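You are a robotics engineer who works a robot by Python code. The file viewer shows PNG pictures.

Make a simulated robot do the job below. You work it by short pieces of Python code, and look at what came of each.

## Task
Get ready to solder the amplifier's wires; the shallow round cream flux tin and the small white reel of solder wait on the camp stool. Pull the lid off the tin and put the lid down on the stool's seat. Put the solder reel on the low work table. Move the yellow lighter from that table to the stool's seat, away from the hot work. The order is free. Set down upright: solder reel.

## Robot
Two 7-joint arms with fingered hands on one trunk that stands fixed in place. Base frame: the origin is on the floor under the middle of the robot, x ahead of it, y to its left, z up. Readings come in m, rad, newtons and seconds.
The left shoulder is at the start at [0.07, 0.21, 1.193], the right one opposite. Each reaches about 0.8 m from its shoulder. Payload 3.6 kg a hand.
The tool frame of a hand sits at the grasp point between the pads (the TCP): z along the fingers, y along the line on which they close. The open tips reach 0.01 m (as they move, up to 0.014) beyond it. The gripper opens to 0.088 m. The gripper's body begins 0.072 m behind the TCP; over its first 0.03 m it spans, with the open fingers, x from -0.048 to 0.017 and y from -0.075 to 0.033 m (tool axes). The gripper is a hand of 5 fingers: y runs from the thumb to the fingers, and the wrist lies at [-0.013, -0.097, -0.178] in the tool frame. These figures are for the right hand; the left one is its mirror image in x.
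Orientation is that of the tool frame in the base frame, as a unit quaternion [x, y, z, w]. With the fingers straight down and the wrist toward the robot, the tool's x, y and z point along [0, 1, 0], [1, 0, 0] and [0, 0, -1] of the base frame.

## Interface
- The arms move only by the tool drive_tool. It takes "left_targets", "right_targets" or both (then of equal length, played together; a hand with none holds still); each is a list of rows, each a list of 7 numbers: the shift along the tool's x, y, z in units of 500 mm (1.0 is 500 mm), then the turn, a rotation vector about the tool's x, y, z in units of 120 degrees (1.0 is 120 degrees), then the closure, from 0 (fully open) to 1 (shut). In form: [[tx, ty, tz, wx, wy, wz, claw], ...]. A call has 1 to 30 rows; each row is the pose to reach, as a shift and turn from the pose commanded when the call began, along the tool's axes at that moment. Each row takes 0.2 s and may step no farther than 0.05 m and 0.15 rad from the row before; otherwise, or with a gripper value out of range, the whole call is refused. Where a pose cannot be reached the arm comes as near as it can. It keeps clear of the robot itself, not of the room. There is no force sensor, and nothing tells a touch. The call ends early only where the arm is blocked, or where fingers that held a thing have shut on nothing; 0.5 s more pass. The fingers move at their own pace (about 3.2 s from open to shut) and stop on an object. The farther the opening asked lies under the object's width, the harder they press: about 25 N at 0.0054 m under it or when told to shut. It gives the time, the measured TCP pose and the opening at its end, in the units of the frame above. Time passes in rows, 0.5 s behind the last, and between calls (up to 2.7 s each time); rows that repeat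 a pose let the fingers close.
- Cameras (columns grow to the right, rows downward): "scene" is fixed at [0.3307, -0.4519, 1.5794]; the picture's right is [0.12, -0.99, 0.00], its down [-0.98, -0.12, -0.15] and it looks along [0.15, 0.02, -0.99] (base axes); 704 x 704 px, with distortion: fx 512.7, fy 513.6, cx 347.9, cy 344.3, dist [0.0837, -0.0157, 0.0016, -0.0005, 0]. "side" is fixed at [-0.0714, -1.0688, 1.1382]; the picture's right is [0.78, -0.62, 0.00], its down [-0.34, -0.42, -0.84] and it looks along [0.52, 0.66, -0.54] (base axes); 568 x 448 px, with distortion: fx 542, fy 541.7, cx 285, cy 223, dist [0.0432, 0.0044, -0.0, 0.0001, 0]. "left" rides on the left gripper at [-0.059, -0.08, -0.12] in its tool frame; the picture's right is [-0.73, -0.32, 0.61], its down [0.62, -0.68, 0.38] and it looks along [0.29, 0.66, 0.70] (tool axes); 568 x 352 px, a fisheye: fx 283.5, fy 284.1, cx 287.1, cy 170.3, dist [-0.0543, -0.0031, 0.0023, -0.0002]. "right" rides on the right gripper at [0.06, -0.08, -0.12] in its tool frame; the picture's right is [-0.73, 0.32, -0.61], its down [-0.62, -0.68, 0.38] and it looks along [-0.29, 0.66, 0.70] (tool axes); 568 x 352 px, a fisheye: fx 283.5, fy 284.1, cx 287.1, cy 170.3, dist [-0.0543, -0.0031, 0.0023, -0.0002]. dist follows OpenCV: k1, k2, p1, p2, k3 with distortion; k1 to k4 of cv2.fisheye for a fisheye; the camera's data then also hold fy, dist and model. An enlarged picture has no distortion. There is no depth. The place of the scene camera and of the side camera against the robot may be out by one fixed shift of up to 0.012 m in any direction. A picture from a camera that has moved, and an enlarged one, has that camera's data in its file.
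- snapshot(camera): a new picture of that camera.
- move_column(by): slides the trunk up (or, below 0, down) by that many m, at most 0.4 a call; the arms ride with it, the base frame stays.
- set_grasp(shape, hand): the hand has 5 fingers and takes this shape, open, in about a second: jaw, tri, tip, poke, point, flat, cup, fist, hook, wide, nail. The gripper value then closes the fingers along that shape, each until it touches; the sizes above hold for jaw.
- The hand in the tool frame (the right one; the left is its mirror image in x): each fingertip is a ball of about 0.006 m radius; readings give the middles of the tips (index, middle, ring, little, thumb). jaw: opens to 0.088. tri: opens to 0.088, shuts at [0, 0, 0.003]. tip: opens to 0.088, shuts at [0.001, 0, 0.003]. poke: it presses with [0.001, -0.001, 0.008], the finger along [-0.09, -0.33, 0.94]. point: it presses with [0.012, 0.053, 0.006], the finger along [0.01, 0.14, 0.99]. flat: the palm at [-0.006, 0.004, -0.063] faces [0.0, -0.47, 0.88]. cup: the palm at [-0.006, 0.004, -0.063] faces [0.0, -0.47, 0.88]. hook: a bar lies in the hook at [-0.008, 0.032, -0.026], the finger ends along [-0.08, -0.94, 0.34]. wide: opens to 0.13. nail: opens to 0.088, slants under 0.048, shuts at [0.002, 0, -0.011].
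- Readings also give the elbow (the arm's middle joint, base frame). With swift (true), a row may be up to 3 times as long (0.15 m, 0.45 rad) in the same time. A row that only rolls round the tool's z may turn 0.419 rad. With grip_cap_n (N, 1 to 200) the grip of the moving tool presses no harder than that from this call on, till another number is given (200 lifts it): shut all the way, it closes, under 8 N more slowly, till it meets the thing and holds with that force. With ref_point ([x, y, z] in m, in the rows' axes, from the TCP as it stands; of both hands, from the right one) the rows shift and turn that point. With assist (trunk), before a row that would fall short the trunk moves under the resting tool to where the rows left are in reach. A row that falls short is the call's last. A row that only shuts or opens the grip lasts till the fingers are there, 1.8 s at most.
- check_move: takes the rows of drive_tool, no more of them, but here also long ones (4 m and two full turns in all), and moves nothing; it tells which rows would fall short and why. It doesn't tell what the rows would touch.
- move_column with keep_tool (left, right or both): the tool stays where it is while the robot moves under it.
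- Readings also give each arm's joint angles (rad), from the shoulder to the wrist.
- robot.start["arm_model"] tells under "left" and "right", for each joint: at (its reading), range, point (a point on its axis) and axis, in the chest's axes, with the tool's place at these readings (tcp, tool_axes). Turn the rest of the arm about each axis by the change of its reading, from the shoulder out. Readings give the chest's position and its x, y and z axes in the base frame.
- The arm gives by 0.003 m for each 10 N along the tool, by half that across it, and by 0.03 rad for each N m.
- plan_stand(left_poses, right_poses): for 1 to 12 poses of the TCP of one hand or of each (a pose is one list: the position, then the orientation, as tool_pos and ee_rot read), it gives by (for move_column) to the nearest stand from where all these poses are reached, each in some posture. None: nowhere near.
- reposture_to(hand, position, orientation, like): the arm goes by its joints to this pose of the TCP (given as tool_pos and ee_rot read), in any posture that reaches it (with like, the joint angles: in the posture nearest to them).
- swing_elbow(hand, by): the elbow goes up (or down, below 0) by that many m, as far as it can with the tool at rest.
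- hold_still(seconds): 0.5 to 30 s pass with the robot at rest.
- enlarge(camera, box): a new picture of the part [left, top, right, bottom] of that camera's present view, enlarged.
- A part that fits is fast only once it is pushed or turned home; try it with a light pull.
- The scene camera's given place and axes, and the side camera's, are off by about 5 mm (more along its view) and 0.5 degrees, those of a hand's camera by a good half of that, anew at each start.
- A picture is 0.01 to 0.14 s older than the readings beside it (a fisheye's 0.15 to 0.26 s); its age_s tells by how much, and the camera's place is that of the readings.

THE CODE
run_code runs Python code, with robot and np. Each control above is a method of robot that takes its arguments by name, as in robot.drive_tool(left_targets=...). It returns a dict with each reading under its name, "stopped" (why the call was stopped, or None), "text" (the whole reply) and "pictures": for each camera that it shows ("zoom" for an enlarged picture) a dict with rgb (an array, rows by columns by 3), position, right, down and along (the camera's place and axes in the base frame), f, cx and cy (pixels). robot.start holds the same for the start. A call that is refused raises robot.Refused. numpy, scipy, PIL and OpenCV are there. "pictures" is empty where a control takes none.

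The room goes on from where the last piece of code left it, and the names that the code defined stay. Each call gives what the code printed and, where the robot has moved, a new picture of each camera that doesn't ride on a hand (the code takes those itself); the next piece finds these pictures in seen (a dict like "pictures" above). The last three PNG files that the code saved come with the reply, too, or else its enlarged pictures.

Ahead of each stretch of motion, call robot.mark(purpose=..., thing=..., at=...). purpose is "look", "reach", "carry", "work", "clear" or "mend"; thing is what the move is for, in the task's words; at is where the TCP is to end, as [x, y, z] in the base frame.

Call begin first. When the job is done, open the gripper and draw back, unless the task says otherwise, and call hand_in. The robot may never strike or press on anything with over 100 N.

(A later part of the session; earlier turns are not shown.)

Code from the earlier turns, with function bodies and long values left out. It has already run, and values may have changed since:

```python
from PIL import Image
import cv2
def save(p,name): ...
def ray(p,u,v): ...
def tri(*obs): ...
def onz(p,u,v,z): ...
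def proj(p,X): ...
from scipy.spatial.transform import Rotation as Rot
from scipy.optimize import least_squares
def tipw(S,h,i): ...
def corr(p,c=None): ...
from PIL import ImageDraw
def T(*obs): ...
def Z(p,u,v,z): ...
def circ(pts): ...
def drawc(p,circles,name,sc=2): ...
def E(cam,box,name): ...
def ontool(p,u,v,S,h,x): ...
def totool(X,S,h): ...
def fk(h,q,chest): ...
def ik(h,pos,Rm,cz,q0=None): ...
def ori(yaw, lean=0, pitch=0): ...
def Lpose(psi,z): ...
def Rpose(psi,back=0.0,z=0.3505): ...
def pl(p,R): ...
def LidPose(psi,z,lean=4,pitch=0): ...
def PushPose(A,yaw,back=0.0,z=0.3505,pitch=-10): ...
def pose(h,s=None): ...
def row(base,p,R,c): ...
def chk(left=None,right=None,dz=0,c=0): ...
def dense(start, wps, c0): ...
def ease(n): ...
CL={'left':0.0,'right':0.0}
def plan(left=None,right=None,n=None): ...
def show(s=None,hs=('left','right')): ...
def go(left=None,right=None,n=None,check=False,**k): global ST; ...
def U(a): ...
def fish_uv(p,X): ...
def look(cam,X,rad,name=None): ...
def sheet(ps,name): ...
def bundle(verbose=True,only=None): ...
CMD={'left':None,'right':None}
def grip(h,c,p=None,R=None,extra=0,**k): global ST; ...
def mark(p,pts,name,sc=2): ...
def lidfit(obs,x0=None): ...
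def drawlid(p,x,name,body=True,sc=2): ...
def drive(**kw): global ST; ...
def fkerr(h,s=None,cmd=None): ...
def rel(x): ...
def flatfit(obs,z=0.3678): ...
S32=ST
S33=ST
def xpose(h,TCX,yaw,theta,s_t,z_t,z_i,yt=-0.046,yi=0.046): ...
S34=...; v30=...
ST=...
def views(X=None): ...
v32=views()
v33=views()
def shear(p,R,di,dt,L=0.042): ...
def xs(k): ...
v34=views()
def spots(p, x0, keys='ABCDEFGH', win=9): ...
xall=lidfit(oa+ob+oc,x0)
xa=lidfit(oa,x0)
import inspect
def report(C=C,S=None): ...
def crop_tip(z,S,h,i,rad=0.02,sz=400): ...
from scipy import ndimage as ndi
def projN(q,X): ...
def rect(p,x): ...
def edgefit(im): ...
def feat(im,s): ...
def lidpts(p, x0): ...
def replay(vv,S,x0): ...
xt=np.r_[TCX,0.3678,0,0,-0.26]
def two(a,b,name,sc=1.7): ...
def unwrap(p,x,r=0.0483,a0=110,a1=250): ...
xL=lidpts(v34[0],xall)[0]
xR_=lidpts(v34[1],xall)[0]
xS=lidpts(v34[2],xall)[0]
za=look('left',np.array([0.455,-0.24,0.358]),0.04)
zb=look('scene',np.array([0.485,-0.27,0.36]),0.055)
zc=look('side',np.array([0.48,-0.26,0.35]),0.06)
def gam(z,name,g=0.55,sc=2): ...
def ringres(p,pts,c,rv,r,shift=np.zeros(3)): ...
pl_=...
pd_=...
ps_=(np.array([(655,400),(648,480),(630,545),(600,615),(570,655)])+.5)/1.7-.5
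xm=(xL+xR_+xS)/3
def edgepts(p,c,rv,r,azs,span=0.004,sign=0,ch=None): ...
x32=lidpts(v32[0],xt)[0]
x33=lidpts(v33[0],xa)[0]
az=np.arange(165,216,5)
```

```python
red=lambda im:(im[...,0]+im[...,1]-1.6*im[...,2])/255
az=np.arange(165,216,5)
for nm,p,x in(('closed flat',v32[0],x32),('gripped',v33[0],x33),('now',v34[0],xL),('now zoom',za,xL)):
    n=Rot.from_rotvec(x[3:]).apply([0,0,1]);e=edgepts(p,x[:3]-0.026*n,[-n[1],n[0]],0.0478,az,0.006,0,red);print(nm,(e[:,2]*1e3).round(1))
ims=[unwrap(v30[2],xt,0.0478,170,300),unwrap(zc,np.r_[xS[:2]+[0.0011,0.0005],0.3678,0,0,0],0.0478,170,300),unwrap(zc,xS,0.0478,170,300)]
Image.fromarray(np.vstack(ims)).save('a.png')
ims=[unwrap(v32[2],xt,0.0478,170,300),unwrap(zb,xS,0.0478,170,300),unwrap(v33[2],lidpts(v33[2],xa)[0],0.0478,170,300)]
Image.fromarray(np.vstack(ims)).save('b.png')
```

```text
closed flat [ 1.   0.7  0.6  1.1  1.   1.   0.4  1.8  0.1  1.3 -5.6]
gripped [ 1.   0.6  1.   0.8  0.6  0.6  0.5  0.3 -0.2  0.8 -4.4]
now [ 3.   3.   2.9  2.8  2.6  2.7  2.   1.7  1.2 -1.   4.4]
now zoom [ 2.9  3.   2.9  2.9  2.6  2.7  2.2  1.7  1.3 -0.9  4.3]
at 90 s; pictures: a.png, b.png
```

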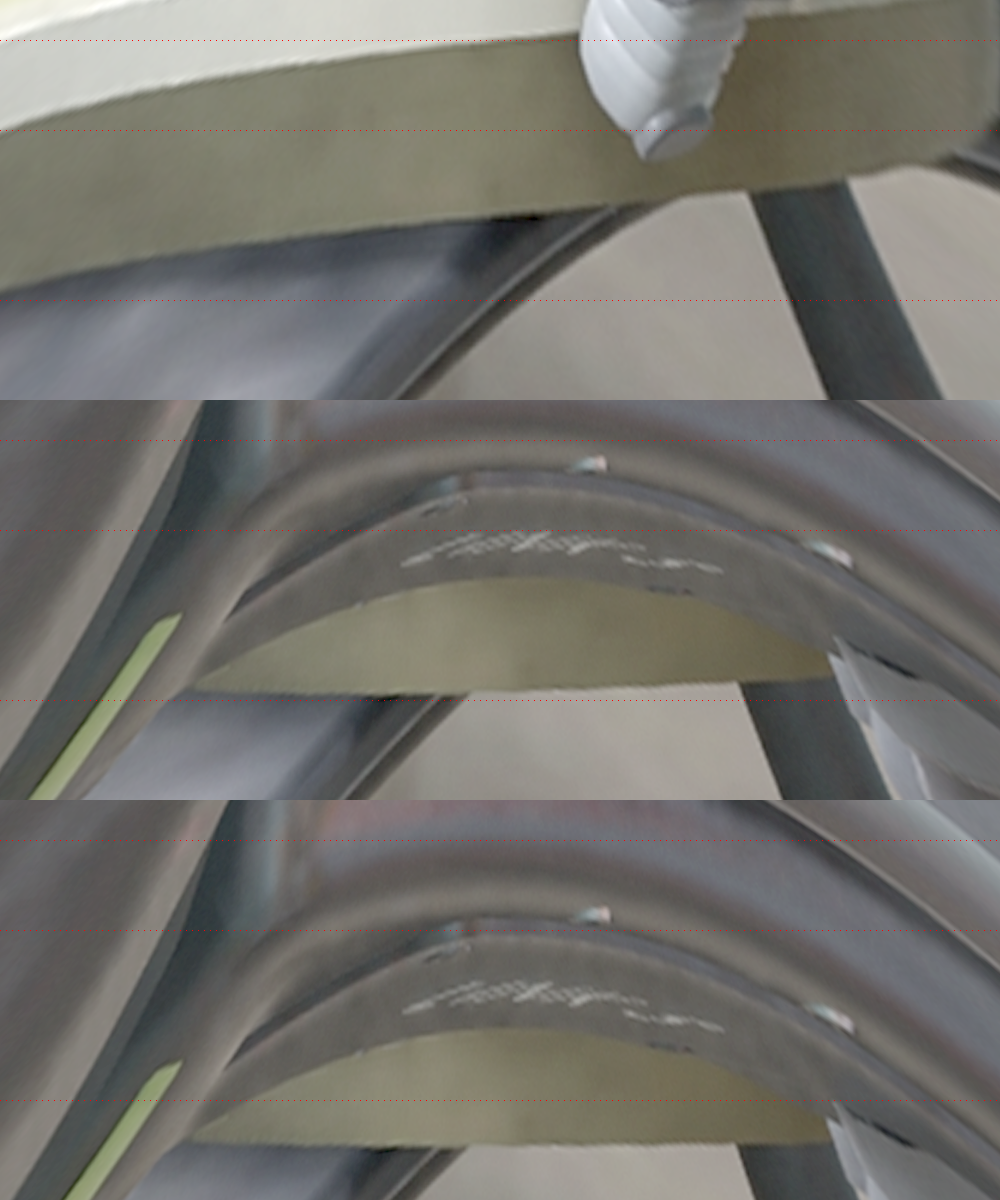

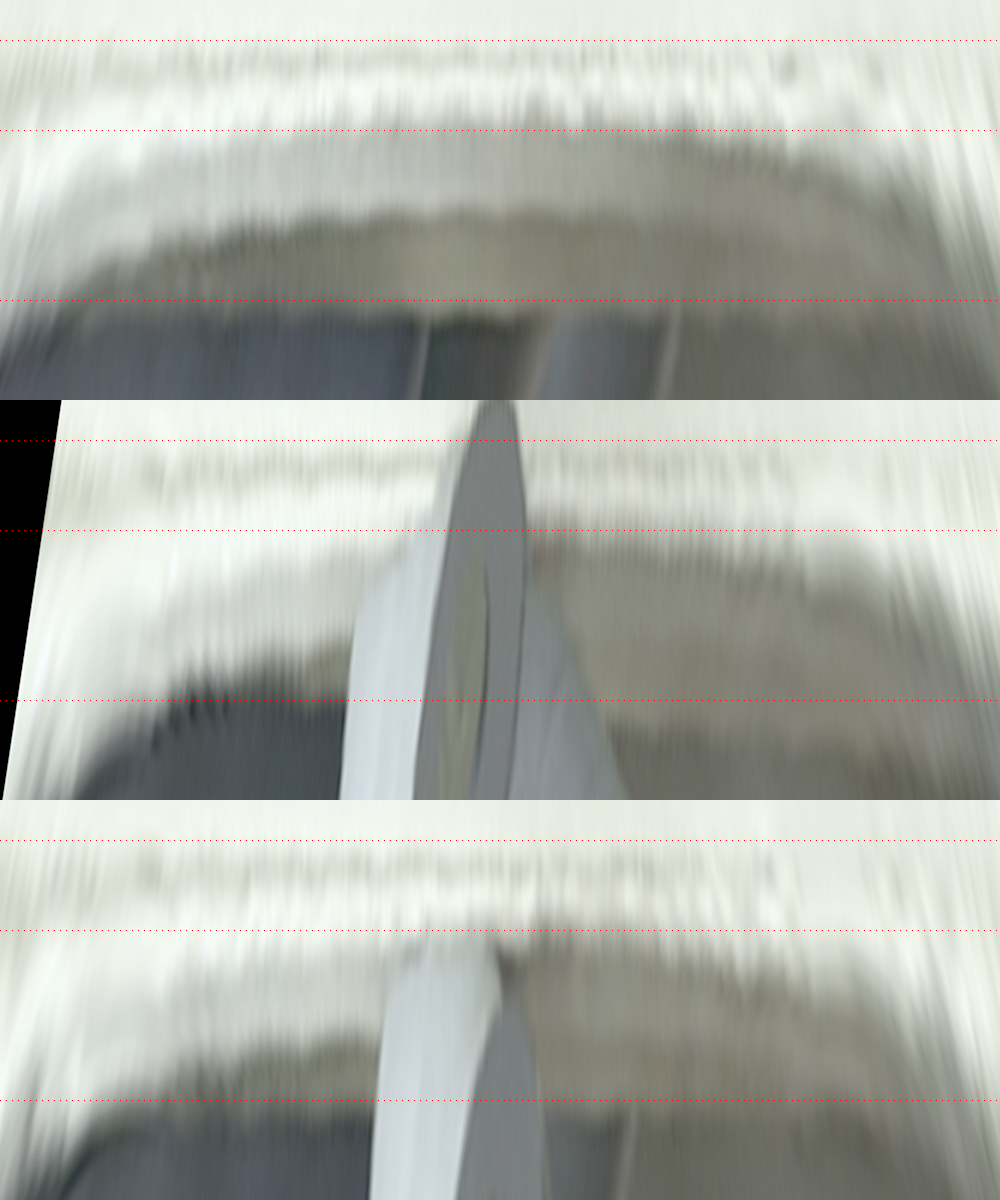

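```python
for S_ in (S32,S33,S34):
    R_=Rot.from_quat(S_['right_ee_rot']).as_matrix();print(S_['clock'],S_['right_tool_pos'],R_.round(2).tolist(),S_['right_fingertips'],[tipw(S_,'right',i).round(4).tolist() for i in range(5)])
vl=U(100);(pl0,Rl0),(pr0,Rr0)=CMD['left'],CMD['right']
fs=[0.25,0.55,0.8,0.95,1,1];cs=[0.54,0.5,0.46,0.41,0.35,0.29]
Lr=[(pl0+f*(vl*0.010+[0,0,0.001]),Rl0,c) for f,c in zip(fs,cs)]
Rr=[(pr0+f*(-vl*0.0065),Rr0,c) for f,c in zip(fs,cs)]
robot.mark(purpose='clear',thing='flux tin',at=Rr[-1][0].round(4).tolist())
drive(left=Lr,right=Rr)
S39=ST;v35=views();xo=replay(v35,ST,np.r_[0.5,-0.232,0.368,0,0,-0.26]);report(xo[2][:2])
```

```text
74.6 [0.492, -0.194, 0.3642] [[-0.99, -0.03, -0.15], [-0.04, 1.0, 0.07], [0.15, 0.08, -0.99]] [[0.0055, 0.0488, 0.0022], [-0.01, 0.0471, 0.0029], [-0.0247, 0.046, -0.0002], [-0.0357, 0.046, -0.0147], [0.0086, -0.0546, -0.0003]] [[0.4848, -0.1454, 0.3667], [0.5, -0.1464, 0.3636], [0.5151, -0.1472, 0.3644], [0.5281, -0.1478, 0.3771], [0.4852, -0.2488, 0.3615]]
75.8 [0.4919, -0.1925, 0.3742] [[-0.99, -0.04, -0.15], [-0.05, 0.99, 0.11], [0.14, 0.12, -0.98]] [[0.0053, 0.0355, 0.0048], [-0.0086, 0.0461, 0.0028], [-0.0237, 0.0425, 0.001], [-0.0357, 0.046, -0.0147], [0.0085, -0.0498, 0.0011]] [[0.4847, -0.157, 0.3744], [0.4983, -0.146, 0.3756], [0.5137, -0.149, 0.3748], [0.5277, -0.1466, 0.3889], [0.4851, -0.2422, 0.3685]]
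78.3 [0.4935, -0.2346, 0.3736] [[-0.99, -0.04, -0.14], [-0.06, 0.98, 0.19], [0.13, 0.2, -0.97]] [[0.0055, 0.0297, 0.0057], [-0.0094, 0.0363, 0.0026], [-0.023, 0.0369, 0.001], [-0.0367, 0.037, -0.012], [0.0065, -0.0381, 0.0027]] [[0.4862, -0.2048, 0.3747], [0.5011, -0.198, 0.377], [0.5148, -0.1968, 0.3769], [0.5302, -0.1983, 0.3877], [0.4881, -0.2718, 0.3643]]
t 97.8 stopped None chest [0.0016, -0.0004, 0.7923]
left [0.494, -0.1915, 0.3617] [0.659, 0.676, -0.129, 0.304] open 0.0931 q [0.674, -0.019, -1.489, 1.218, -0.38, -0.82, 2.103] elbow [0.2638, 0.1742, 0.5504]
   err mm [-0.2  1.  -0.4] rot [-0.006  0.001 -0.002]
   tips tool [[-0.0054, 0.0517, 0.0018], [0.009, 0.0517, 0.0027], [0.0224, 0.0522, -0.001], [0.0363, 0.0488, -0.017], [-0.001, -0.0468, 0.0005]]
   tips world [[0.5442, -0.1918, 0.3751], [0.5452, -0.1807, 0.3661], [0.5455, -0.1676, 0.3613], [0.5391, -0.1474, 0.3649], [0.4487, -0.1972, 0.3513]]
right [0.5029, -0.2638, 0.3596] [0.65, 0.634, 0.168, -0.383] open 0.0895 q [0.756, 0.962, -1.304, 1.211, 2.272, -0.648, -0.15] elbow [0.2142, -0.4481, 0.6523]
   err mm [-0.4  0.2 -0.5] rot [ 0.004 -0.003  0.004]
   tips tool [[0.0058, 0.0508, 0.0018], [-0.0094, 0.0521, 0.0021], [-0.0234, 0.0516, -0.0008], [-0.0355, 0.0457, -0.015], [0.0003, -0.0517, 0.0019]]
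   tips world [[0.5517, -0.2535, 0.348], [0.5507, -0.2637, 0.3368], [0.5491, -0.2756, 0.3289], [0.5455, -0.2947, 0.3313], [0.4531, -0.2673, 0.3733]]
left [ 0.5001 -0.2308  0.3683] [ -0.1  -0.2 -14.1] cc 0.993 res 0.01
      index rad 0.0589 az 41.0 z 0.0067
      middle rad 0.0675 az 48.0 z -0.0023
      thumb rad 0.0615 az 147.0 z -0.0168
right [ 0.5002 -0.229   0.3699] [  0.1  -0.  -14.2] cc 0.992 res 0.0
      index rad 0.0569 az -25.0 z -0.0218
      middle rad 0.0613 az -35.0 z -0.0331
      thumb rad 0.0607 az -141.0 z 0.0035
scene [ 0.5013 -0.2307  0.368 ] [  0.1  -0.  -14.1] cc 0.995 res 0.04
left defl world mm [-0.2  1.  -0.4] tool [ 1.  -0.2 -0.3] F on hand [-1.1  5.8 -3.4] rot world [-0.006  0.001 -0.002] tool [ 0.001 -0.006 -0.001]
    index [ 0.5442 -0.1918  0.3751] r 0.0579 az 42.2 inside edge 0.0576 tool [-0.0054, 0.0517, 0.0018]
    middle [ 0.5452 -0.1807  0.3661] r 0.0666 az 48.8 inside edge 0.0684 tool [0.009, 0.0517, 0.0027]
    ring [ 0.5455 -0.1676  0.3613] r 0.0771 az 55.0 inside edge 0.0812 tool [0.0224, 0.0522, -0.001]
    little [ 0.5391 -0.1474  0.3649] r 0.0915 az 65.6 inside edge 0.1022 tool [0.0363, 0.0488, -0.017]
    thumb [ 0.4487 -0.1972  0.3513] r 0.0624 az 147.5 inside edge 0.0686 tool [-0.001, -0.0468, 0.0005]
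right defl world mm [-0.4  0.2 -0.5] tool [-0.2 -0.2  0.6] F on hand [-1.9  0.1 -2. ] rot world [ 0.004 -0.003  0.004] tool [ 0.001  0.003 -0.006]
    index [ 0.5517 -0.2535  0.348 ] r 0.0552 az -24.3 inside edge -0.0044 tool [0.0058, 0.0508, 0.0018]
    middle [ 0.5507 -0.2637  0.3368] r 0.0594 az -33.8 inside edge -0.0144 tool [-0.0094, 0.0521, 0.0021]
    ring [ 0.5491 -0.2756  0.3289] r 0.0655 az -43.2 inside edge -0.0258 tool [-0.0234, 0.0516, -0.0008]
    little [ 0.5455 -0.2947  0.3313] r 0.0778 az -55.4 inside edge -0.044 tool [-0.0355, 0.0457, -0.015]
    thumb [ 0.4531 -0.2673  0.3733] r 0.0605 az -142.8 inside edge -0.0012 tool [0.0003, -0.0517, 0.0019]
at 98 s; pictures: scene, side, a.png, b.png, c.png
```

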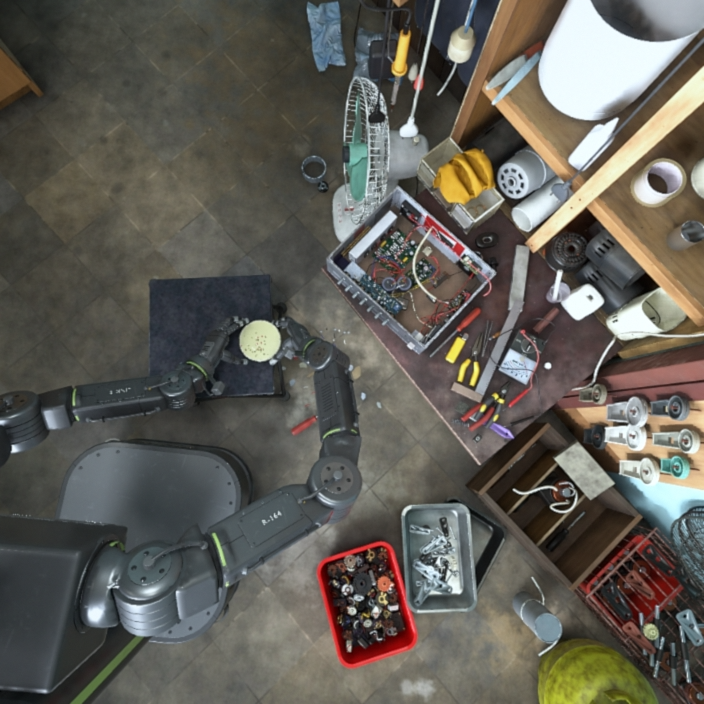

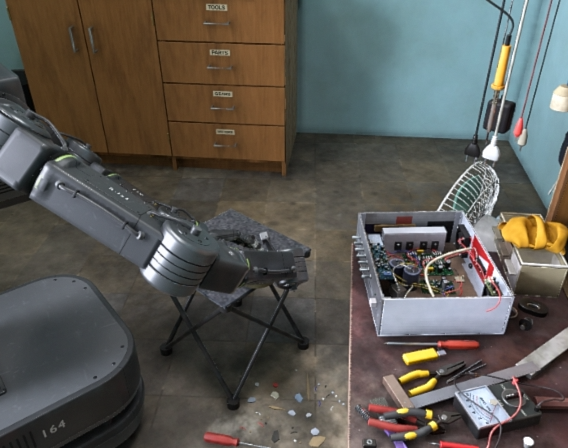

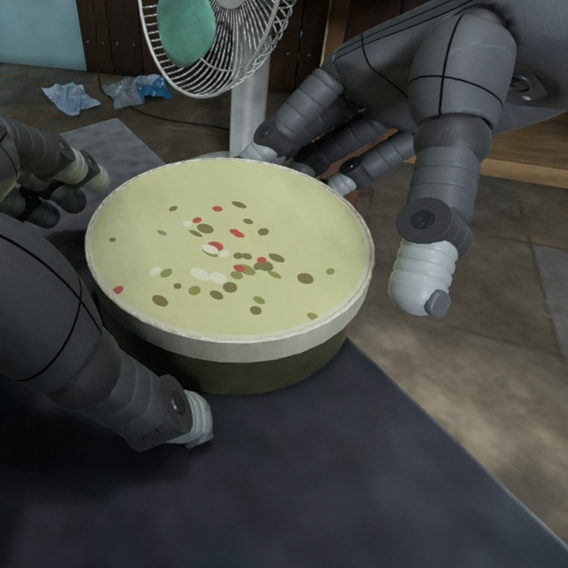

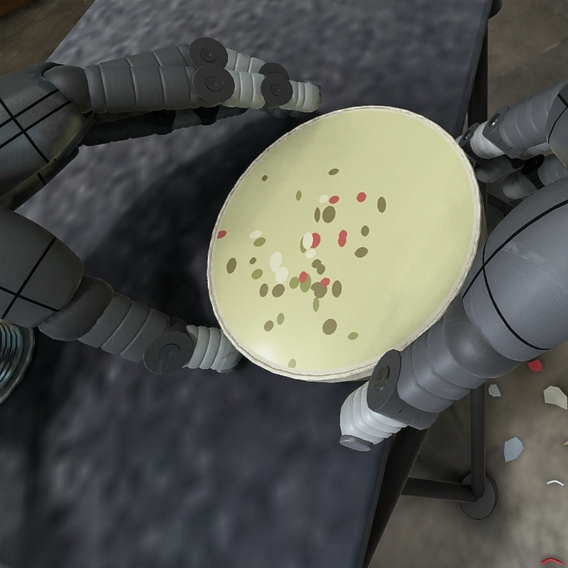

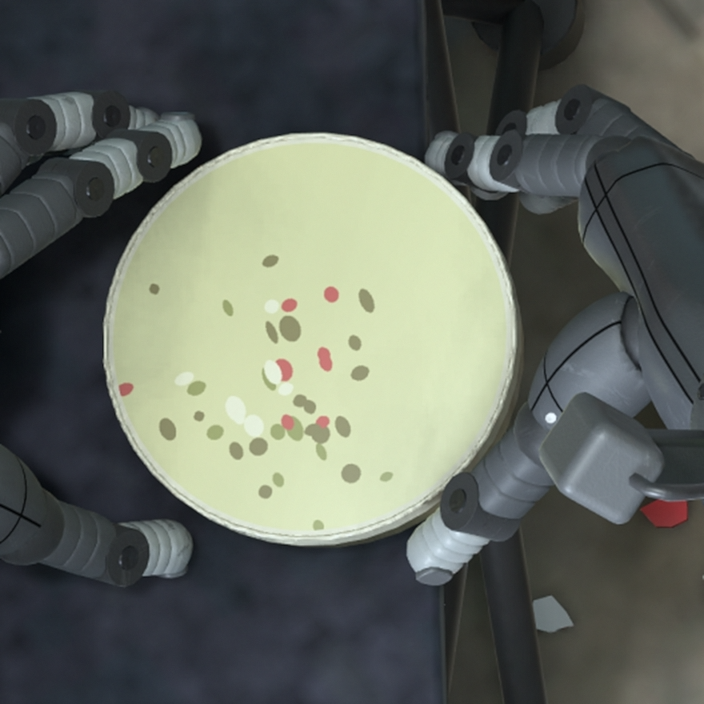

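```python
az=np.arange(165,206,5)
for nm,p,x in(('closed flat',v32[0],x32),('now',v35[0],xo[0])):
    n=Rot.from_rotvec(x[3:]).apply([0,0,1]);e=edgepts(p,x[:3]-0.026*n,[-n[1],n[0]],0.0478,az,0.006,0,red);print(nm,(e[:,2]*1e3).round(1))
Image.fromarray(np.vstack([unwrap(v32[0],x32),unwrap(v35[0],xo[0]),unwrap(v32[2],xt,0.0478,170,300),unwrap(v35[2],xo[2],0.0478,170,300)])).save('a.png')
# finger geometry in the tool frame from this pair of pictures (features seen by both hand cameras)
def totool2(h,X): p,R=pose(h);return (R.T@(X-p)).round(4)
for nm,obs in dict(RT_disc=[(v35[0],423,220),(v35[1],386,374),(v35[2],457,494)],RT_nail=[(v35[0],439,304),(v35[1],357,444),(v35[2],435,577)],RI_pip=[(v35[0],266,130),(v35[1],494,121),(v35[2],504,154)],RI_dip=[(v35[1],466,141),(v35[2],456,156)]).items():
    X=T(*obs);X=X[0] if isinstance(X,tuple) else X;print(nm,X.round(4),totool2('right',X))
```

```text
closed flat [1.  0.7 0.6 1.1 1.  1.  0.4 1.8 0.1]
now [1.8 1.6 1.6 1.5 1.4 1.4 1.3 1.2 0.2]
RT_disc [ 0.464  -0.2738  0.3875] [ 0.0073 -0.046  -0.0148]
RT_nail [ 0.4462 -0.2687  0.3736] [-0.0014 -0.0585  0.0026]
RI_pip [ 0.5478 -0.2717  0.377 ] [ 0.013   0.0371 -0.0289]
RI_dip [ 0.5503 -0.2562  0.3556] [ 0.0091  0.0471 -0.0047]
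at 98 s; pictures: a.png
```

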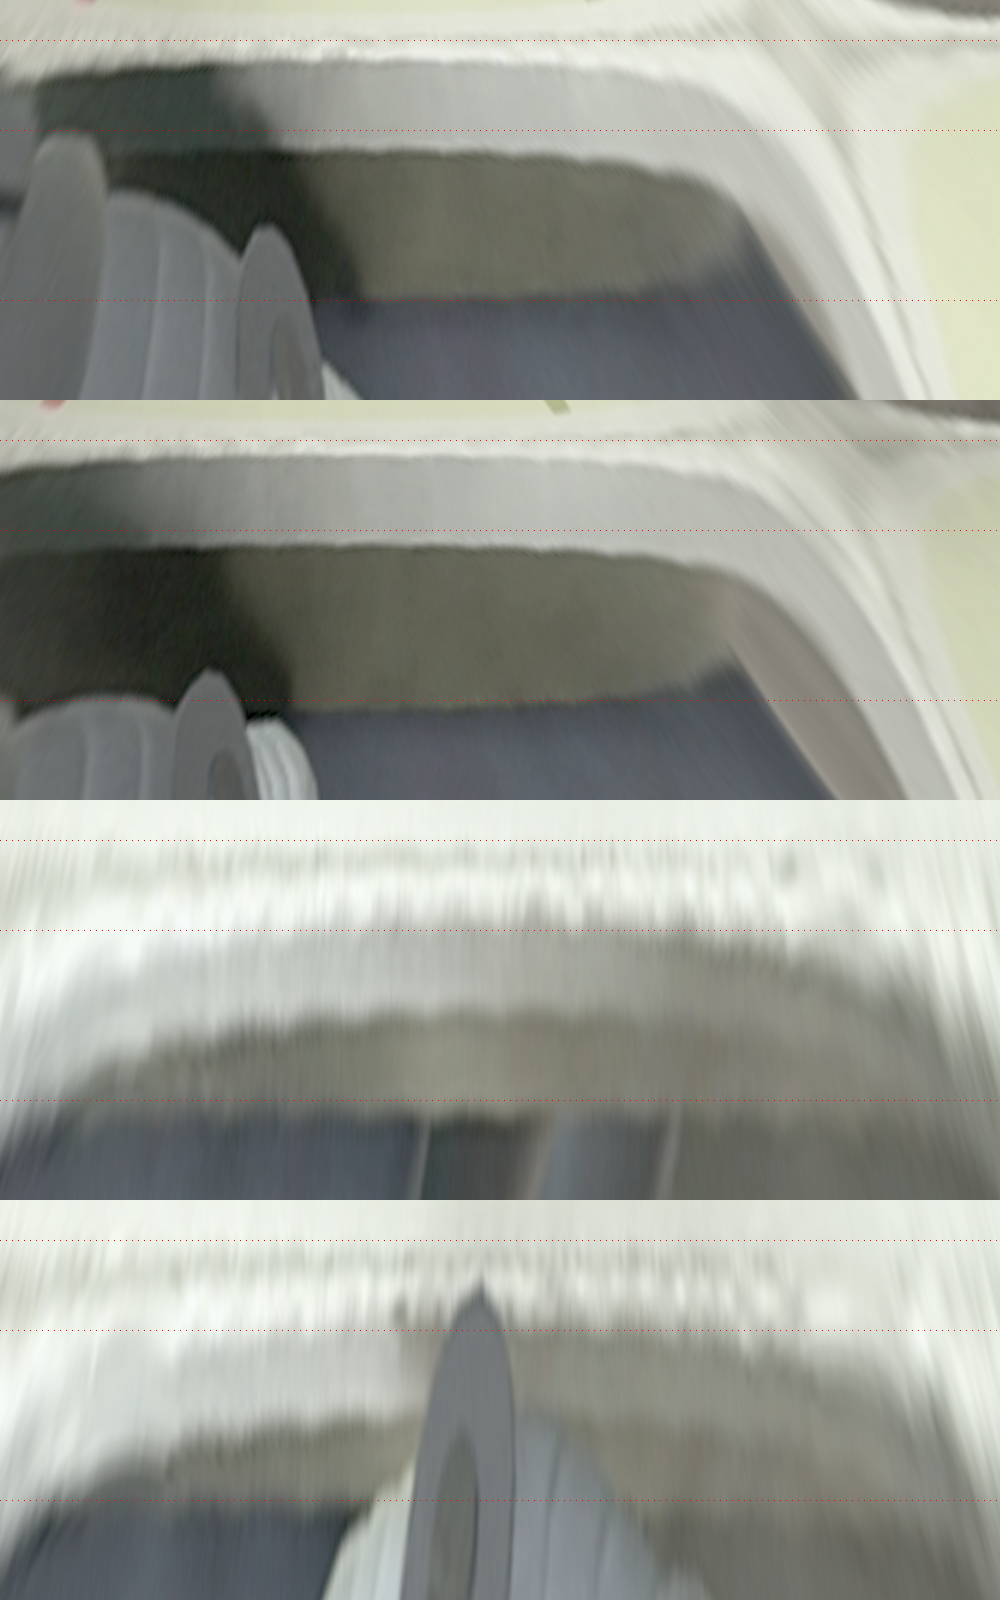

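```python
for k in range(3,35):
    S_=globals()['S%d'%k];R_=Rot.from_quat(S_['right_ee_rot']).as_matrix();f=np.array(S_['right_fingertips'])
    print(k,S_['clock'],S_['right_tool_pos'],'yaw',round(np.degrees(np.arctan2(R_[1,1],R_[0,1]))),'lean',round(np.degrees(np.arcsin(R_[2,0]))),'pitch',round(-np.degrees(np.arcsin(R_[2,1]))),'y',(f[:,1]*1e3).round(1).tolist(),'tx',f[4,0],'z',[round(tipw(S_,'right',i)[2],4) for i in (0,1,2,4)])
ims=[]
for k in (2,3,4,5,6,7,8,9,10,11,13,16,19,20,22,24,26,27,28,29):
    vv=globals()['v%d'%k];p=[q for q in vv if q['cam']=='side'] or [vv[0]]
    im=Image.fromarray(p[0]['rgb']).resize((380,300));ImageDraw.Draw(im).text((5,5),'v%d'%k,fill='yellow');ims.append(np.array(im))
Image.fromarray(np.vstack([np.hstack(ims[i:i+5]) for i in range(0,20,5)])).save('a.png')
```

```text
3 8.6 [0.4828, -0.1868, 0.8105] yaw 84 lean 5 pitch 1 y [67.7, 67.7, 67.6, 63.1, -67.6] tx 0.0008 z [np.float64(0.8183), np.float64(0.8164), np.float64(0.818), np.float64(0.8221)]
4 14.3 [0.4814, -0.1874, 0.4111] yaw 84 lean 5 pitch 1 y [67.7, 67.7, 67.6, 63.1, -67.6] tx 0.0008 z [np.float64(0.4188), np.float64(0.4169), np.float64(0.4185), np.float64(0.4229)]
5 16.1 [0.4839, -0.1907, 0.3631] yaw 84 lean 6 pitch 2 y [65.9, 66.5, 67.6, 63.1, -67.2] tx -0.0004 z [np.float64(0.3698), np.float64(0.367), np.float64(0.3693), np.float64(0.3745)]
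6 17.1 [0.4845, -0.1887, 0.3615] yaw 84 lean 6 pitch 2 y [50.3, 51.7, 50.4, 46.4, -56.5] tx 0.0004 z [np.float64(0.3587), np.float64(0.357), np.float64(0.3578), np.float64(0.364)]
7 18.4 [0.4818, -0.1879, 0.3692] yaw 84 lean 6 pitch 2 y [48.7, 49.9, 49.0, 42.2, -52.1] tx 0.0006 z [np.float64(0.3659), np.float64(0.3629), np.float64(0.3653), np.float64(0.3707)]
8 21.7 [0.4834, -0.1869, 0.3659] yaw 84 lean 6 pitch -2 y [48.1, 50.4, 49.0, 46.2, -55.4] tx -0.0004 z [np.float64(0.3664), np.float64(0.3639), np.float64(0.3656), np.float64(0.3648)]
9 22.8 [0.4838, -0.1879, 0.3647] yaw 84 lean 6 pitch -2 y [46.1, 47.7, 46.8, 46.2, -56.3] tx 0.0002 z [np.float64(0.3648), np.float64(0.3619), np.float64(0.3635), np.float64(0.3637)]
10 24.2 [0.4835, -0.1882, 0.3669] yaw 84 lean 6 pitch -4 y [45.2, 46.9, 46.0, 46.2, -56.9] tx 0.0009 z [np.float64(0.3677), np.float64(0.3652), np.float64(0.3678), np.float64(0.3633)]
11 25.7 [0.4821, -0.1898, 0.3671] yaw 84 lean 6 pitch -4 y [44.3, 46.0, 44.8, 46.2, -57.9] tx 0.0011 z [np.float64(0.3671), np.float64(0.366), np.float64(0.3664), np.float64(0.3651)]
12 27.1 [0.4807, -0.1922, 0.3711] yaw 84 lean 6 pitch -6 y [44.0, 44.6, 44.8, 46.2, -57.9] tx 0.0011 z [np.float64(0.3732), np.float64(0.3711), np.float64(0.3722), np.float64(0.3669)]
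13 28.4 [0.4834, -0.1918, 0.3726] yaw 84 lean 6 pitch -8 y [43.4, 44.6, 43.4, 46.2, -58.5] tx 0.0009 z [np.float64(0.3759), np.float64(0.3739), np.float64(0.3755), np.float64(0.3661)]
14 29.6 [0.4812, -0.1932, 0.3763] yaw 84 lean 6 pitch -9 y [41.5, 43.8, 43.4, 46.2, -58.5] tx 0.0009 z [np.float64(0.38), np.float64(0.3768), np.float64(0.3786), np.float64(0.3686)]
15 31.1 [0.4846, -0.1898, 0.3884] yaw 84 lean 6 pitch -11 y [40.9, 43.8, 44.1, 42.8, -38.2] tx -0.001 z [np.float64(0.3924), np.float64(0.3918), np.float64(0.394), np.float64(0.377)]
16 33.5 [0.4837, -0.1757, 0.3752] yaw 84 lean 4 pitch 7 y [39.8, 43.2, 44.1, 42.8, -35.6] tx -0.0017 z [np.float64(0.3662), np.float64(0.3651), np.float64(0.368), np.float64(0.375)]
17 35.5 [0.4845, -0.1842, 0.3743] yaw 88 lean 6 pitch -5 y [64.9, 64.8, 66.2, 60.0, -66.7] tx 0.0006 z [np.float64(0.3883), np.float64(0.3855), np.float64(0.3869), np.float64(0.3787)]
18 38.2 [0.4823, -0.1902, 0.3644] yaw 88 lean 6 pitch -4 y [46.5, 47.9, 47.9, 43.6, -55.9] tx 0.0035 z [np.float64(0.3657), np.float64(0.3634), np.float64(0.3656), np.float64(0.3616)]
19 39.8 [0.481, -0.1933, 0.3646] yaw 88 lean 6 pitch -4 y [45.4, 45.6, 46.1, 43.6, -57.9] tx 0.0008 z [np.float64(0.3642), np.float64(0.3636), np.float64(0.3641), np.float64(0.3633)]
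20 41.5 [0.4819, -0.1938, 0.3702] yaw 88 lean 6 pitch -6 y [37.9, 42.7, 42.6, 43.6, -59.7] tx 0.0007 z [np.float64(0.3699), np.float64(0.369), np.float64(0.3708), np.float64(0.3669)]
21 43.9 [0.4805, -0.2088, 0.3774] yaw 88 lean 7 pitch 8 y [71.2, 71.4, 70.6, 65.2, -71.4] tx 0.0006 z [np.float64(0.3784), np.float64(0.3772), np.float64(0.3789), np.float64(0.3991)]
22 50.0 [0.4815, -0.2116, 0.3603] yaw 88 lean 7 pitch 8 y [59.0, 61.2, 59.5, 56.4, -56.9] tx -0.0003 z [np.float64(0.3573), np.float64(0.354), np.float64(0.3547), np.float64(0.3708)]
23 51.1 [0.4815, -0.2115, 0.3604] yaw 88 lean 7 pitch 8 y [56.9, 57.3, 56.7, 53.4, -54.6] tx 0.0001 z [np.float64(0.3564), np.float64(0.3521), np.float64(0.3529), np.float64(0.3698)]
24 58.3 [0.4818, -0.2198, 0.3584] yaw 88 lean 7 pitch 14 y [62.2, 67.8, 64.3, 56.8, -60.0] tx -0.0004 z [np.float64(0.3502), np.float64(0.3486), np.float64(0.3476), np.float64(0.3786)]
25 61.9 [0.4807, -0.2114, 0.3614] yaw 88 lean 7 pitch 0 y [50.4, 48.9, 48.4, 45.7, -55.0] tx 0.0013 z [np.float64(0.359), np.float64(0.3572), np.float64(0.3587), np.float64(0.3618)]
26 63.8 [0.4797, -0.1815, 0.3627] yaw 88 lean 7 pitch 0 y [48.4, 48.5, 49.2, 49.6, -53.8] tx 0.001 z [np.float64(0.3618), np.float64(0.3571), np.float64(0.3596), np.float64(0.3635)]
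27 65.4 [0.4807, -0.1822, 0.363] yaw 88 lean 7 pitch 0 y [46.3, 46.2, 45.7, 49.6, -55.3] tx 0.0016 z [np.float64(0.3605), np.float64(0.3583), np.float64(0.3585), np.float64(0.3641)]
28 66.9 [0.4789, -0.1852, 0.3668] yaw 88 lean 7 pitch -2 y [41.1, 43.9, 45.8, 48.9, -55.3] tx 0.0016 z [np.float64(0.3634), np.float64(0.3636), np.float64(0.3646), np.float64(0.3659)]
29 68.9 [0.4944, -0.1912, 0.3605] yaw 92 lean 9 pitch 1 y [61.6, 62.7, 62.3, 59.5, -63.5] tx -0.0005 z [np.float64(0.3657), np.float64(0.3629), np.float64(0.3641), np.float64(0.3664)]
30 71.2 [0.4929, -0.189, 0.3577] yaw 92 lean 9 pitch 0 y [56.1, 56.9, 53.0, 53.9, -59.8] tx 0.0011 z [np.float64(0.3609), np.float64(0.3567), np.float64(0.3561), np.float64(0.3629)]
31 73.1 [0.4931, -0.1903, 0.3629] yaw 92 lean 8 pitch 0 y [49.8, 49.2, 47.0, 46.0, -55.7] tx 0.0042 z [np.float64(0.361), np.float64(0.3587), np.float64(0.3591), np.float64(0.3647)]
32 74.6 [0.492, -0.194, 0.3642] yaw 92 lean 8 pitch -4 y [48.8, 47.1, 46.0, 46.0, -54.6] tx 0.0086 z [np.float64(0.3667), np.float64(0.3636), np.float64(0.3644), np.float64(0.3615)]
33 75.8 [0.4919, -0.1925, 0.3742] yaw 92 lean 8 pitch -7 y [35.5, 46.1, 42.5, 46.0, -49.8] tx 0.0085 z [np.float64(0.3744), np.float64(0.3756), np.float64(0.3748), np.float64(0.3685)]
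34 78.3 [0.4935, -0.2346, 0.3736] yaw 92 lean 8 pitch -11 y [29.7, 36.3, 36.9, 37.0, -38.1] tx 0.0065 z [np.float64(0.3747), np.float64(0.377), np.float64(0.3769), np.float64(0.3643)]
at 98 s; pictures: a.png
```

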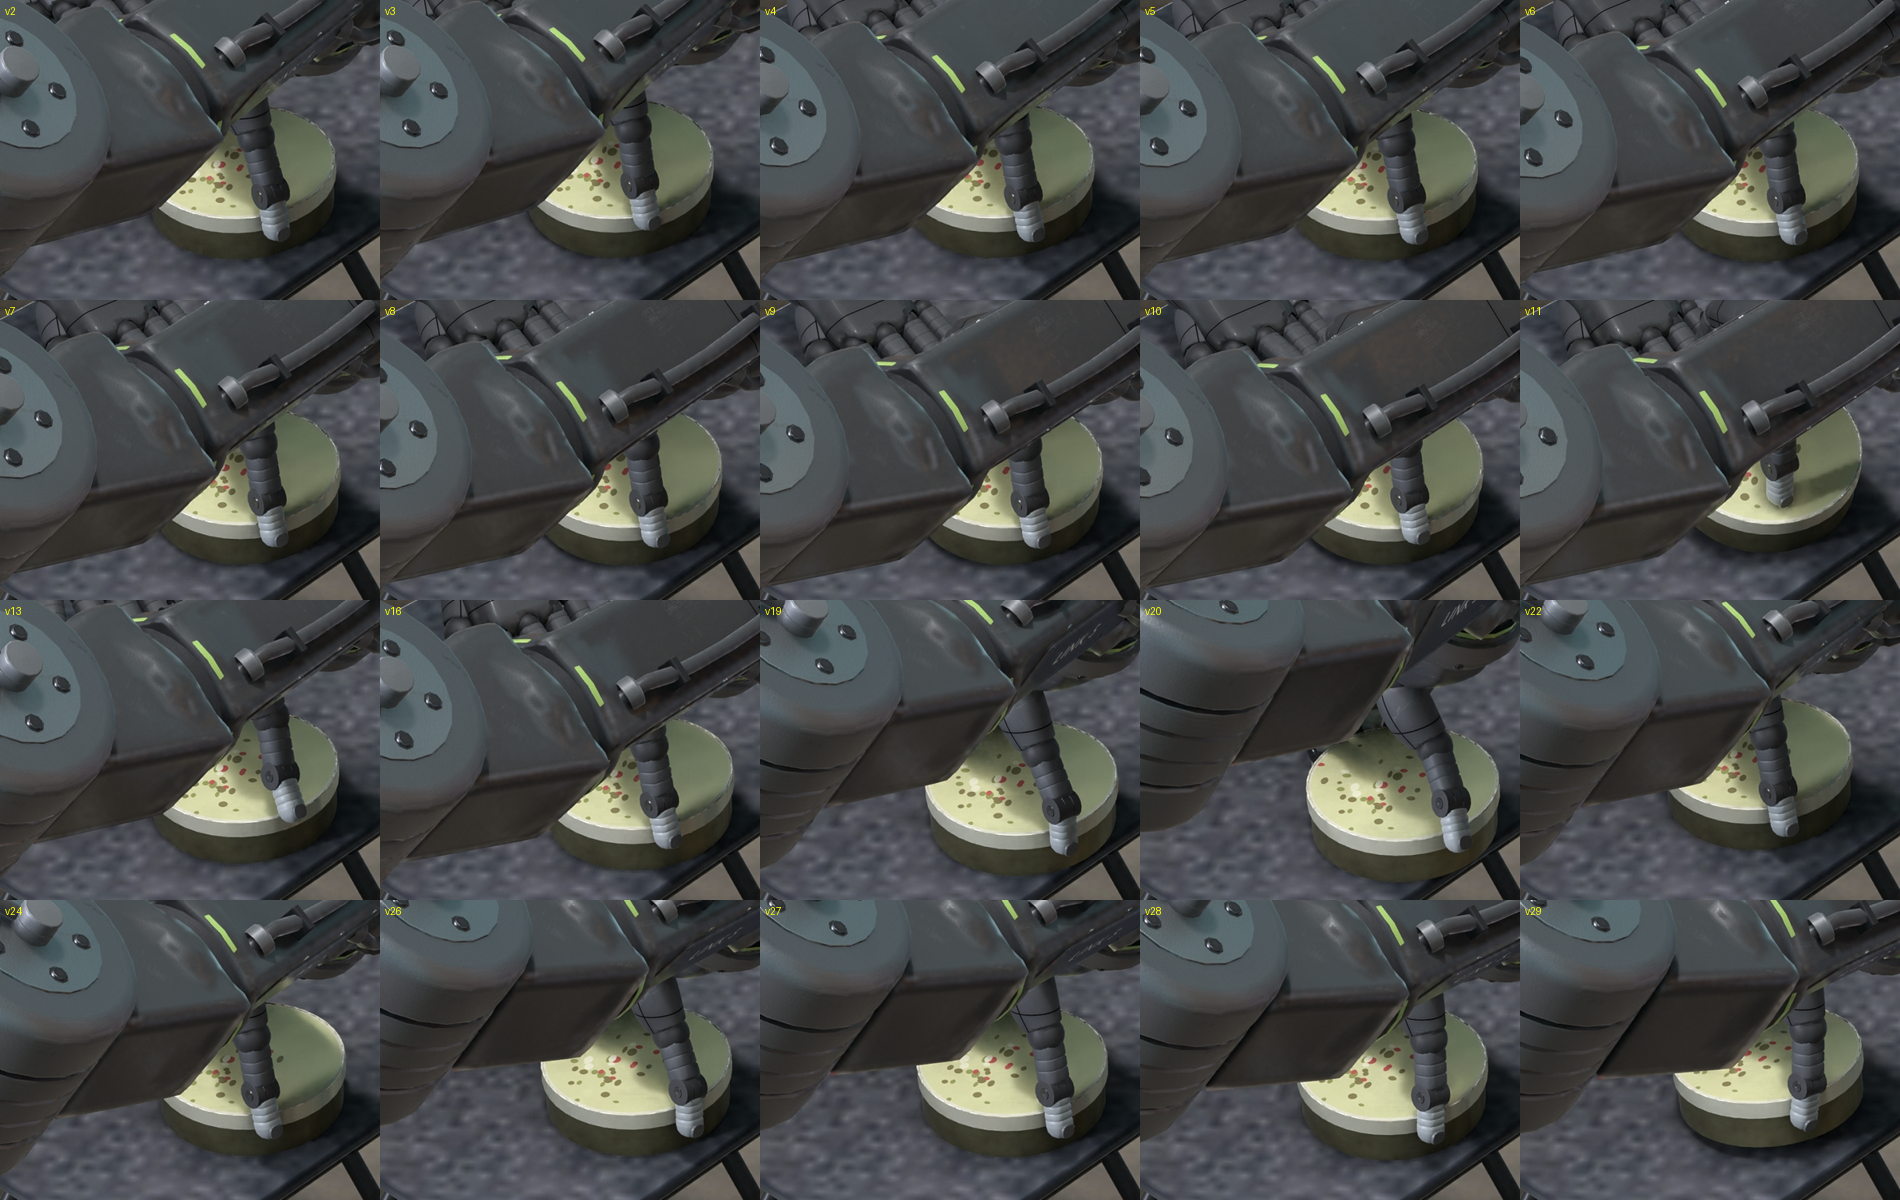

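```python
def vpose(h,Cz,s,lean=28,y=0.0425,yaw=10,Rw=np.eye(3)):
    sg=1 if h=='right' else -1
    th=np.array([0,-y,0.0025]);ix=np.array([sg*0.005,y,0.003])
    from scipy.optimize import brentq
    pit=brentq(lambda p:(ori(0,sg*lean,p)@(ix-th))[2],-30,30);R=ori(0,sg*lean,pit);d=R@(ix-th)
    R=ori(yaw-np.degrees(np.arctan2(d[1],d[0])),sg*lean,pit)
    return np.array(Cz)+Rw@(-sg*U(yaw+90)*s-R@((th+ix)/2)),Rw@R
C0=np.array([0.5005,-0.230,0.3648]);C1=np.array([0.495,-0.19,0.368]);C2=np.array([0.555,-0.065,0.348])
for nm,Cz,s in(('pre',C0,0.047),('grip',C0,0.031),('back',C1,0.031),('up',C1+[0,0,0.025],0.031),('place',C2,0.031)):
    a,b=vpose('left',Cz,s),vpose('right',Cz,s);print(nm,a[0].round(4),b[0].round(4))
seq=[(C0,0.047),(C0,0.031),(C1,0.031),(C1+[0,0,0.025],0.031),(C2+[0,0,0.04],0.031),(C2,0.031),(C2,0.05)]
print(chk(left=[vpose('left',c,s) for c,s in seq],right=[vpose('right',c,s) for c,s in seq]))
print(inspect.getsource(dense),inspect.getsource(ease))
```

```text
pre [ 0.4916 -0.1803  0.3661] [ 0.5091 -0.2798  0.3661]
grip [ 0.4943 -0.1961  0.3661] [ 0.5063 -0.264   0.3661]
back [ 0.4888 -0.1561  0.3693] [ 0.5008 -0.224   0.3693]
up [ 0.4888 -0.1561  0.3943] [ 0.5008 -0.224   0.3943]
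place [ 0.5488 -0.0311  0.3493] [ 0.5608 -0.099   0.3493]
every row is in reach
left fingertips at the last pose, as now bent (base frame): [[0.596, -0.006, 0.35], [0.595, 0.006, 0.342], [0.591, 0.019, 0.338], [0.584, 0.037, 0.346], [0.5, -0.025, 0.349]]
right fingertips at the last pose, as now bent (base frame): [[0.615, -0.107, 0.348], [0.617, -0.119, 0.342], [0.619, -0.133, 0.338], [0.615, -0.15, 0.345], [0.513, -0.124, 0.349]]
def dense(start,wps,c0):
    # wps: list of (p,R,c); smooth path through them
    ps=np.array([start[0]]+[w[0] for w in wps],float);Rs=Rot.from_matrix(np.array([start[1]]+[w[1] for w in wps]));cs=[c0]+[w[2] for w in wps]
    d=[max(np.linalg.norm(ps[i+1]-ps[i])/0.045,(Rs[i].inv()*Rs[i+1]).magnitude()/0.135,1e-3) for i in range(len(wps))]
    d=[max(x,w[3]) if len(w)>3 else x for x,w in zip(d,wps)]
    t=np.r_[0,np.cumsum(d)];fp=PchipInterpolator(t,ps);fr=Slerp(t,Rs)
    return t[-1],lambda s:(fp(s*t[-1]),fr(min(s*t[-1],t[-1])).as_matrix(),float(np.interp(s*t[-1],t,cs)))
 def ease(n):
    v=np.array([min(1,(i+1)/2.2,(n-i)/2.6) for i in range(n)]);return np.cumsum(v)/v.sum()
at 98 s; pictures: scene, side
```

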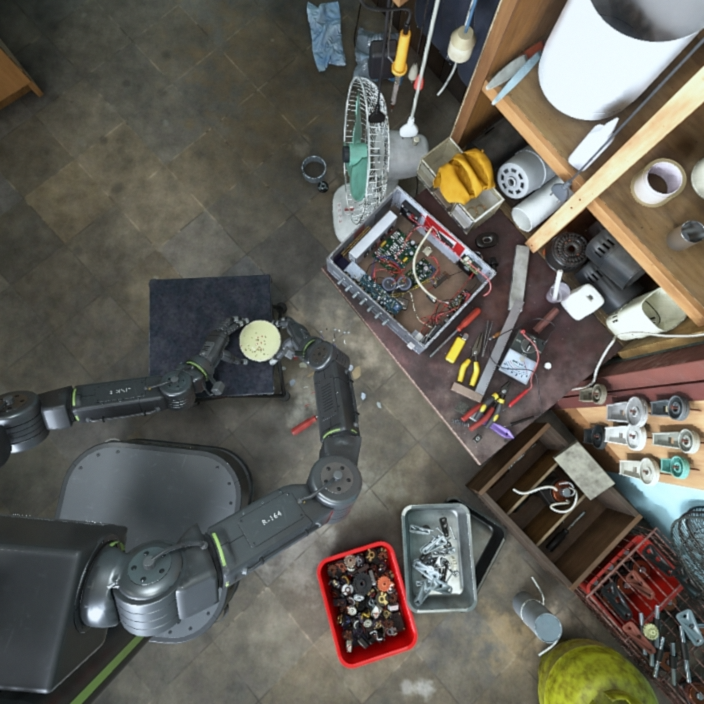

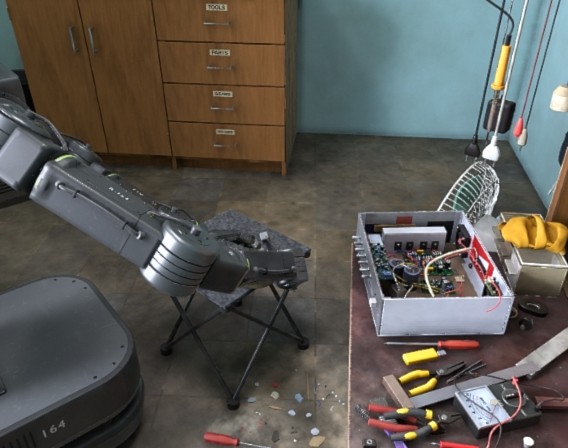

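```python
a,b=vpose('left',C0,0.047),vpose('right',C0,0.047)
robot.mark(purpose='reach',thing='lid of the flux tin',at=vpose('right',C0,0.032)[0].round(4).tolist())
if go(left=[(*a,0.29)],right=[(*b,0.29)]):
    for h in('left','right'):
        ST=robot.set_grasp(shape='tip',hand=h);CL[h]=0
    show()
S40=ST;v36=views();xo=replay(v36,ST,np.r_[0.5,-0.231,0.3688,0,0,-0.25]);report(xo[2][:2])
```

```text
t 99.3 stopped None chest [0.0018, -0.0006, 0.7925]
left [0.491, -0.1809, 0.3654] [0.603, 0.76, -0.16, 0.184] open 0.0906 q [0.782, -0.056, -1.484, 1.248, 0.059, -1.068, 1.955] elbow [0.2842, 0.1634, 0.5814]
   err mm [-0.6 -0.6 -0.7] rot [-0.003 -0.002 -0.005]
   tips tool [[-0.0054, 0.0517, 0.0018], [0.009, 0.0517, 0.0027], [0.0224, 0.0522, -0.001], [0.036, 0.0475, -0.0153], [-0.0006, -0.0525, 0.0002]]
   tips world [[0.5427, -0.1749, 0.3653], [0.5398, -0.163, 0.3577], [0.5372, -0.1496, 0.3546], [0.5286, -0.1324, 0.3609], [0.44, -0.1932, 0.3666]]
right [0.5097, -0.2801, 0.3656] [0.646, 0.723, 0.154, -0.19] open 0.0895 q [0.859, 1.086, -1.485, 1.477, 1.847, -0.288, 0.017] elbow [0.1978, -0.4684, 0.6838]
   err mm [ 0.6 -0.3 -0.5] rot [ 0.005  0.001 -0.002]
   tips tool [[0.0058, 0.0508, 0.0018], [-0.0094, 0.0521, 0.0021], [-0.0234, 0.0516, -0.0008], [-0.0355, 0.0457, -0.015], [0.0003, -0.0517, 0.0019]]
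   tips world [[0.5595, -0.2682, 0.3656], [0.5621, -0.2812, 0.3581], [0.5632, -0.2949, 0.354], [0.5595, -0.3128, 0.3609], [0.4582, -0.285, 0.3652]]
t 101.2 stopped None chest [0.0018, -0.0006, 0.7925]
left [0.491, -0.1811, 0.3654] [0.603, 0.76, -0.159, 0.184] open 0.0841 q [0.782, -0.056, -1.485, 1.246, 0.059, -1.066, 1.955] elbow [0.2842, 0.1634, 0.5814]
   err mm [-0.6 -0.8 -0.7] rot [-0.001 -0.003 -0.005]
   tips tool [[0.0005, 0.0456, 0.0036], [0.0077, -0.0036, -0.0387], [0.0208, -0.006, -0.0465], [0.0303, -0.0073, -0.0523], [0.0005, -0.0503, 0.0007]]
   tips world [[0.5357, -0.1722, 0.3611], [0.4825, -0.1574, 0.396], [0.4768, -0.143, 0.3967], [0.4731, -0.1325, 0.3974], [0.4419, -0.1922, 0.3655]]
right [0.5096, -0.2801, 0.3656] [0.646, 0.723, 0.155, -0.19] open 0.0782 q [0.859, 1.086, -1.485, 1.477, 1.848, -0.288, 0.016] elbow [0.1978, -0.4684, 0.6838]
   err mm [ 0.5 -0.3 -0.5] rot [ 0.006 -0.    -0.002]
   tips tool [[0.0004, 0.0489, 0.0015], [-0.0075, -0.0023, -0.0351], [-0.0205, -0.0062, -0.0433], [-0.0306, -0.0069, -0.0467], [0.0, -0.0501, 0.0006]]
   tips world [[0.558, -0.2733, 0.3634], [0.5106, -0.3034, 0.393], [0.5086, -0.3191, 0.3941], [0.5091, -0.3296, 0.3923], [0.4598, -0.2857, 0.3661]]
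left [ 0.5009 -0.2314  0.3678] [  0.   -0.3 -14.2] cc 0.994 res 0.01
      index rad 0.0686 az 60.0 z -0.0069
      middle rad 0.0762 az 104.0 z 0.0283
      thumb rad 0.0709 az 146.0 z -0.0019
right [ 0.5004 -0.2291  0.3698] [ -0.1  -0.2 -14.1] cc 0.994 res 0.01
      index rad 0.0726 az -37.0 z -0.0066
      middle rad 0.075 az -82.0 z 0.023
      thumb rad 0.0696 az -126.0 z -0.0036
scene [ 0.5012 -0.2309  0.3688] [  0.   -0.  -14.1] cc 0.995 res 0.01
left defl world mm [-0.6 -0.8 -0.7] tool [-0.3 -0.7  0.9] F on hand [-4.1 -3.9 -1.7] rot world [-0.001 -0.003 -0.005] tool [-0.    -0.002  0.005]
    index [ 0.5357 -0.1722  0.3611] r 0.068 az 59.6 inside edge 0.0784 tool [0.0005, 0.0456, 0.0036]
    middle [ 0.4825 -0.1574  0.396 ] r 0.0759 az 104.3 inside edge 0.1021 tool [0.0077, -0.0036, -0.0387]
    ring [ 0.4768 -0.143   0.3967] r 0.0912 az 105.6 inside edge 0.1172 tool [0.0208, -0.006, -0.0465]
    little [ 0.4731 -0.1325  0.3974] r 0.1023 az 106.0 inside edge 0.1282 tool [0.0303, -0.0073, -0.0523]
    thumb [ 0.4419 -0.1922  0.3655] r 0.0708 az 146.9 inside edge 0.0747 tool [0.0005, -0.0503, 0.0007]
right defl world mm [ 0.5 -0.3 -0.5] tool [-0.6  0.5  0.2] F on hand [ 3.3 -2.6 -2.4] rot world [ 0.006 -0.    -0.002] tool [-0.002  0.006  0.001]
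    index [ 0.558  -0.2733  0.3634] r 0.0709 az -36.8 inside edge -0.025 tool [0.0004, 0.0489, 0.0015]
    middle [ 0.5106 -0.3034  0.393 ] r 0.0731 az -82.6 inside edge -0.0466 tool [-0.0075, -0.0023, -0.0351]
    ring [ 0.5086 -0.3191  0.3941] r 0.0885 az -85.2 inside edge -0.0617 tool [-0.0205, -0.0062, -0.0433]
    little [ 0.5091 -0.3296  0.3923] r 0.099 az -85.5 inside edge -0.0722 tool [-0.0306, -0.0069, -0.0467]
    thumb [ 0.4598 -0.2857  0.3661] r 0.0687 az -127.1 inside edge -0.0205 tool [0.0, -0.0501, 0.0006]
at 101 s; pictures: scene, side, a.png, b.png, c.png
```

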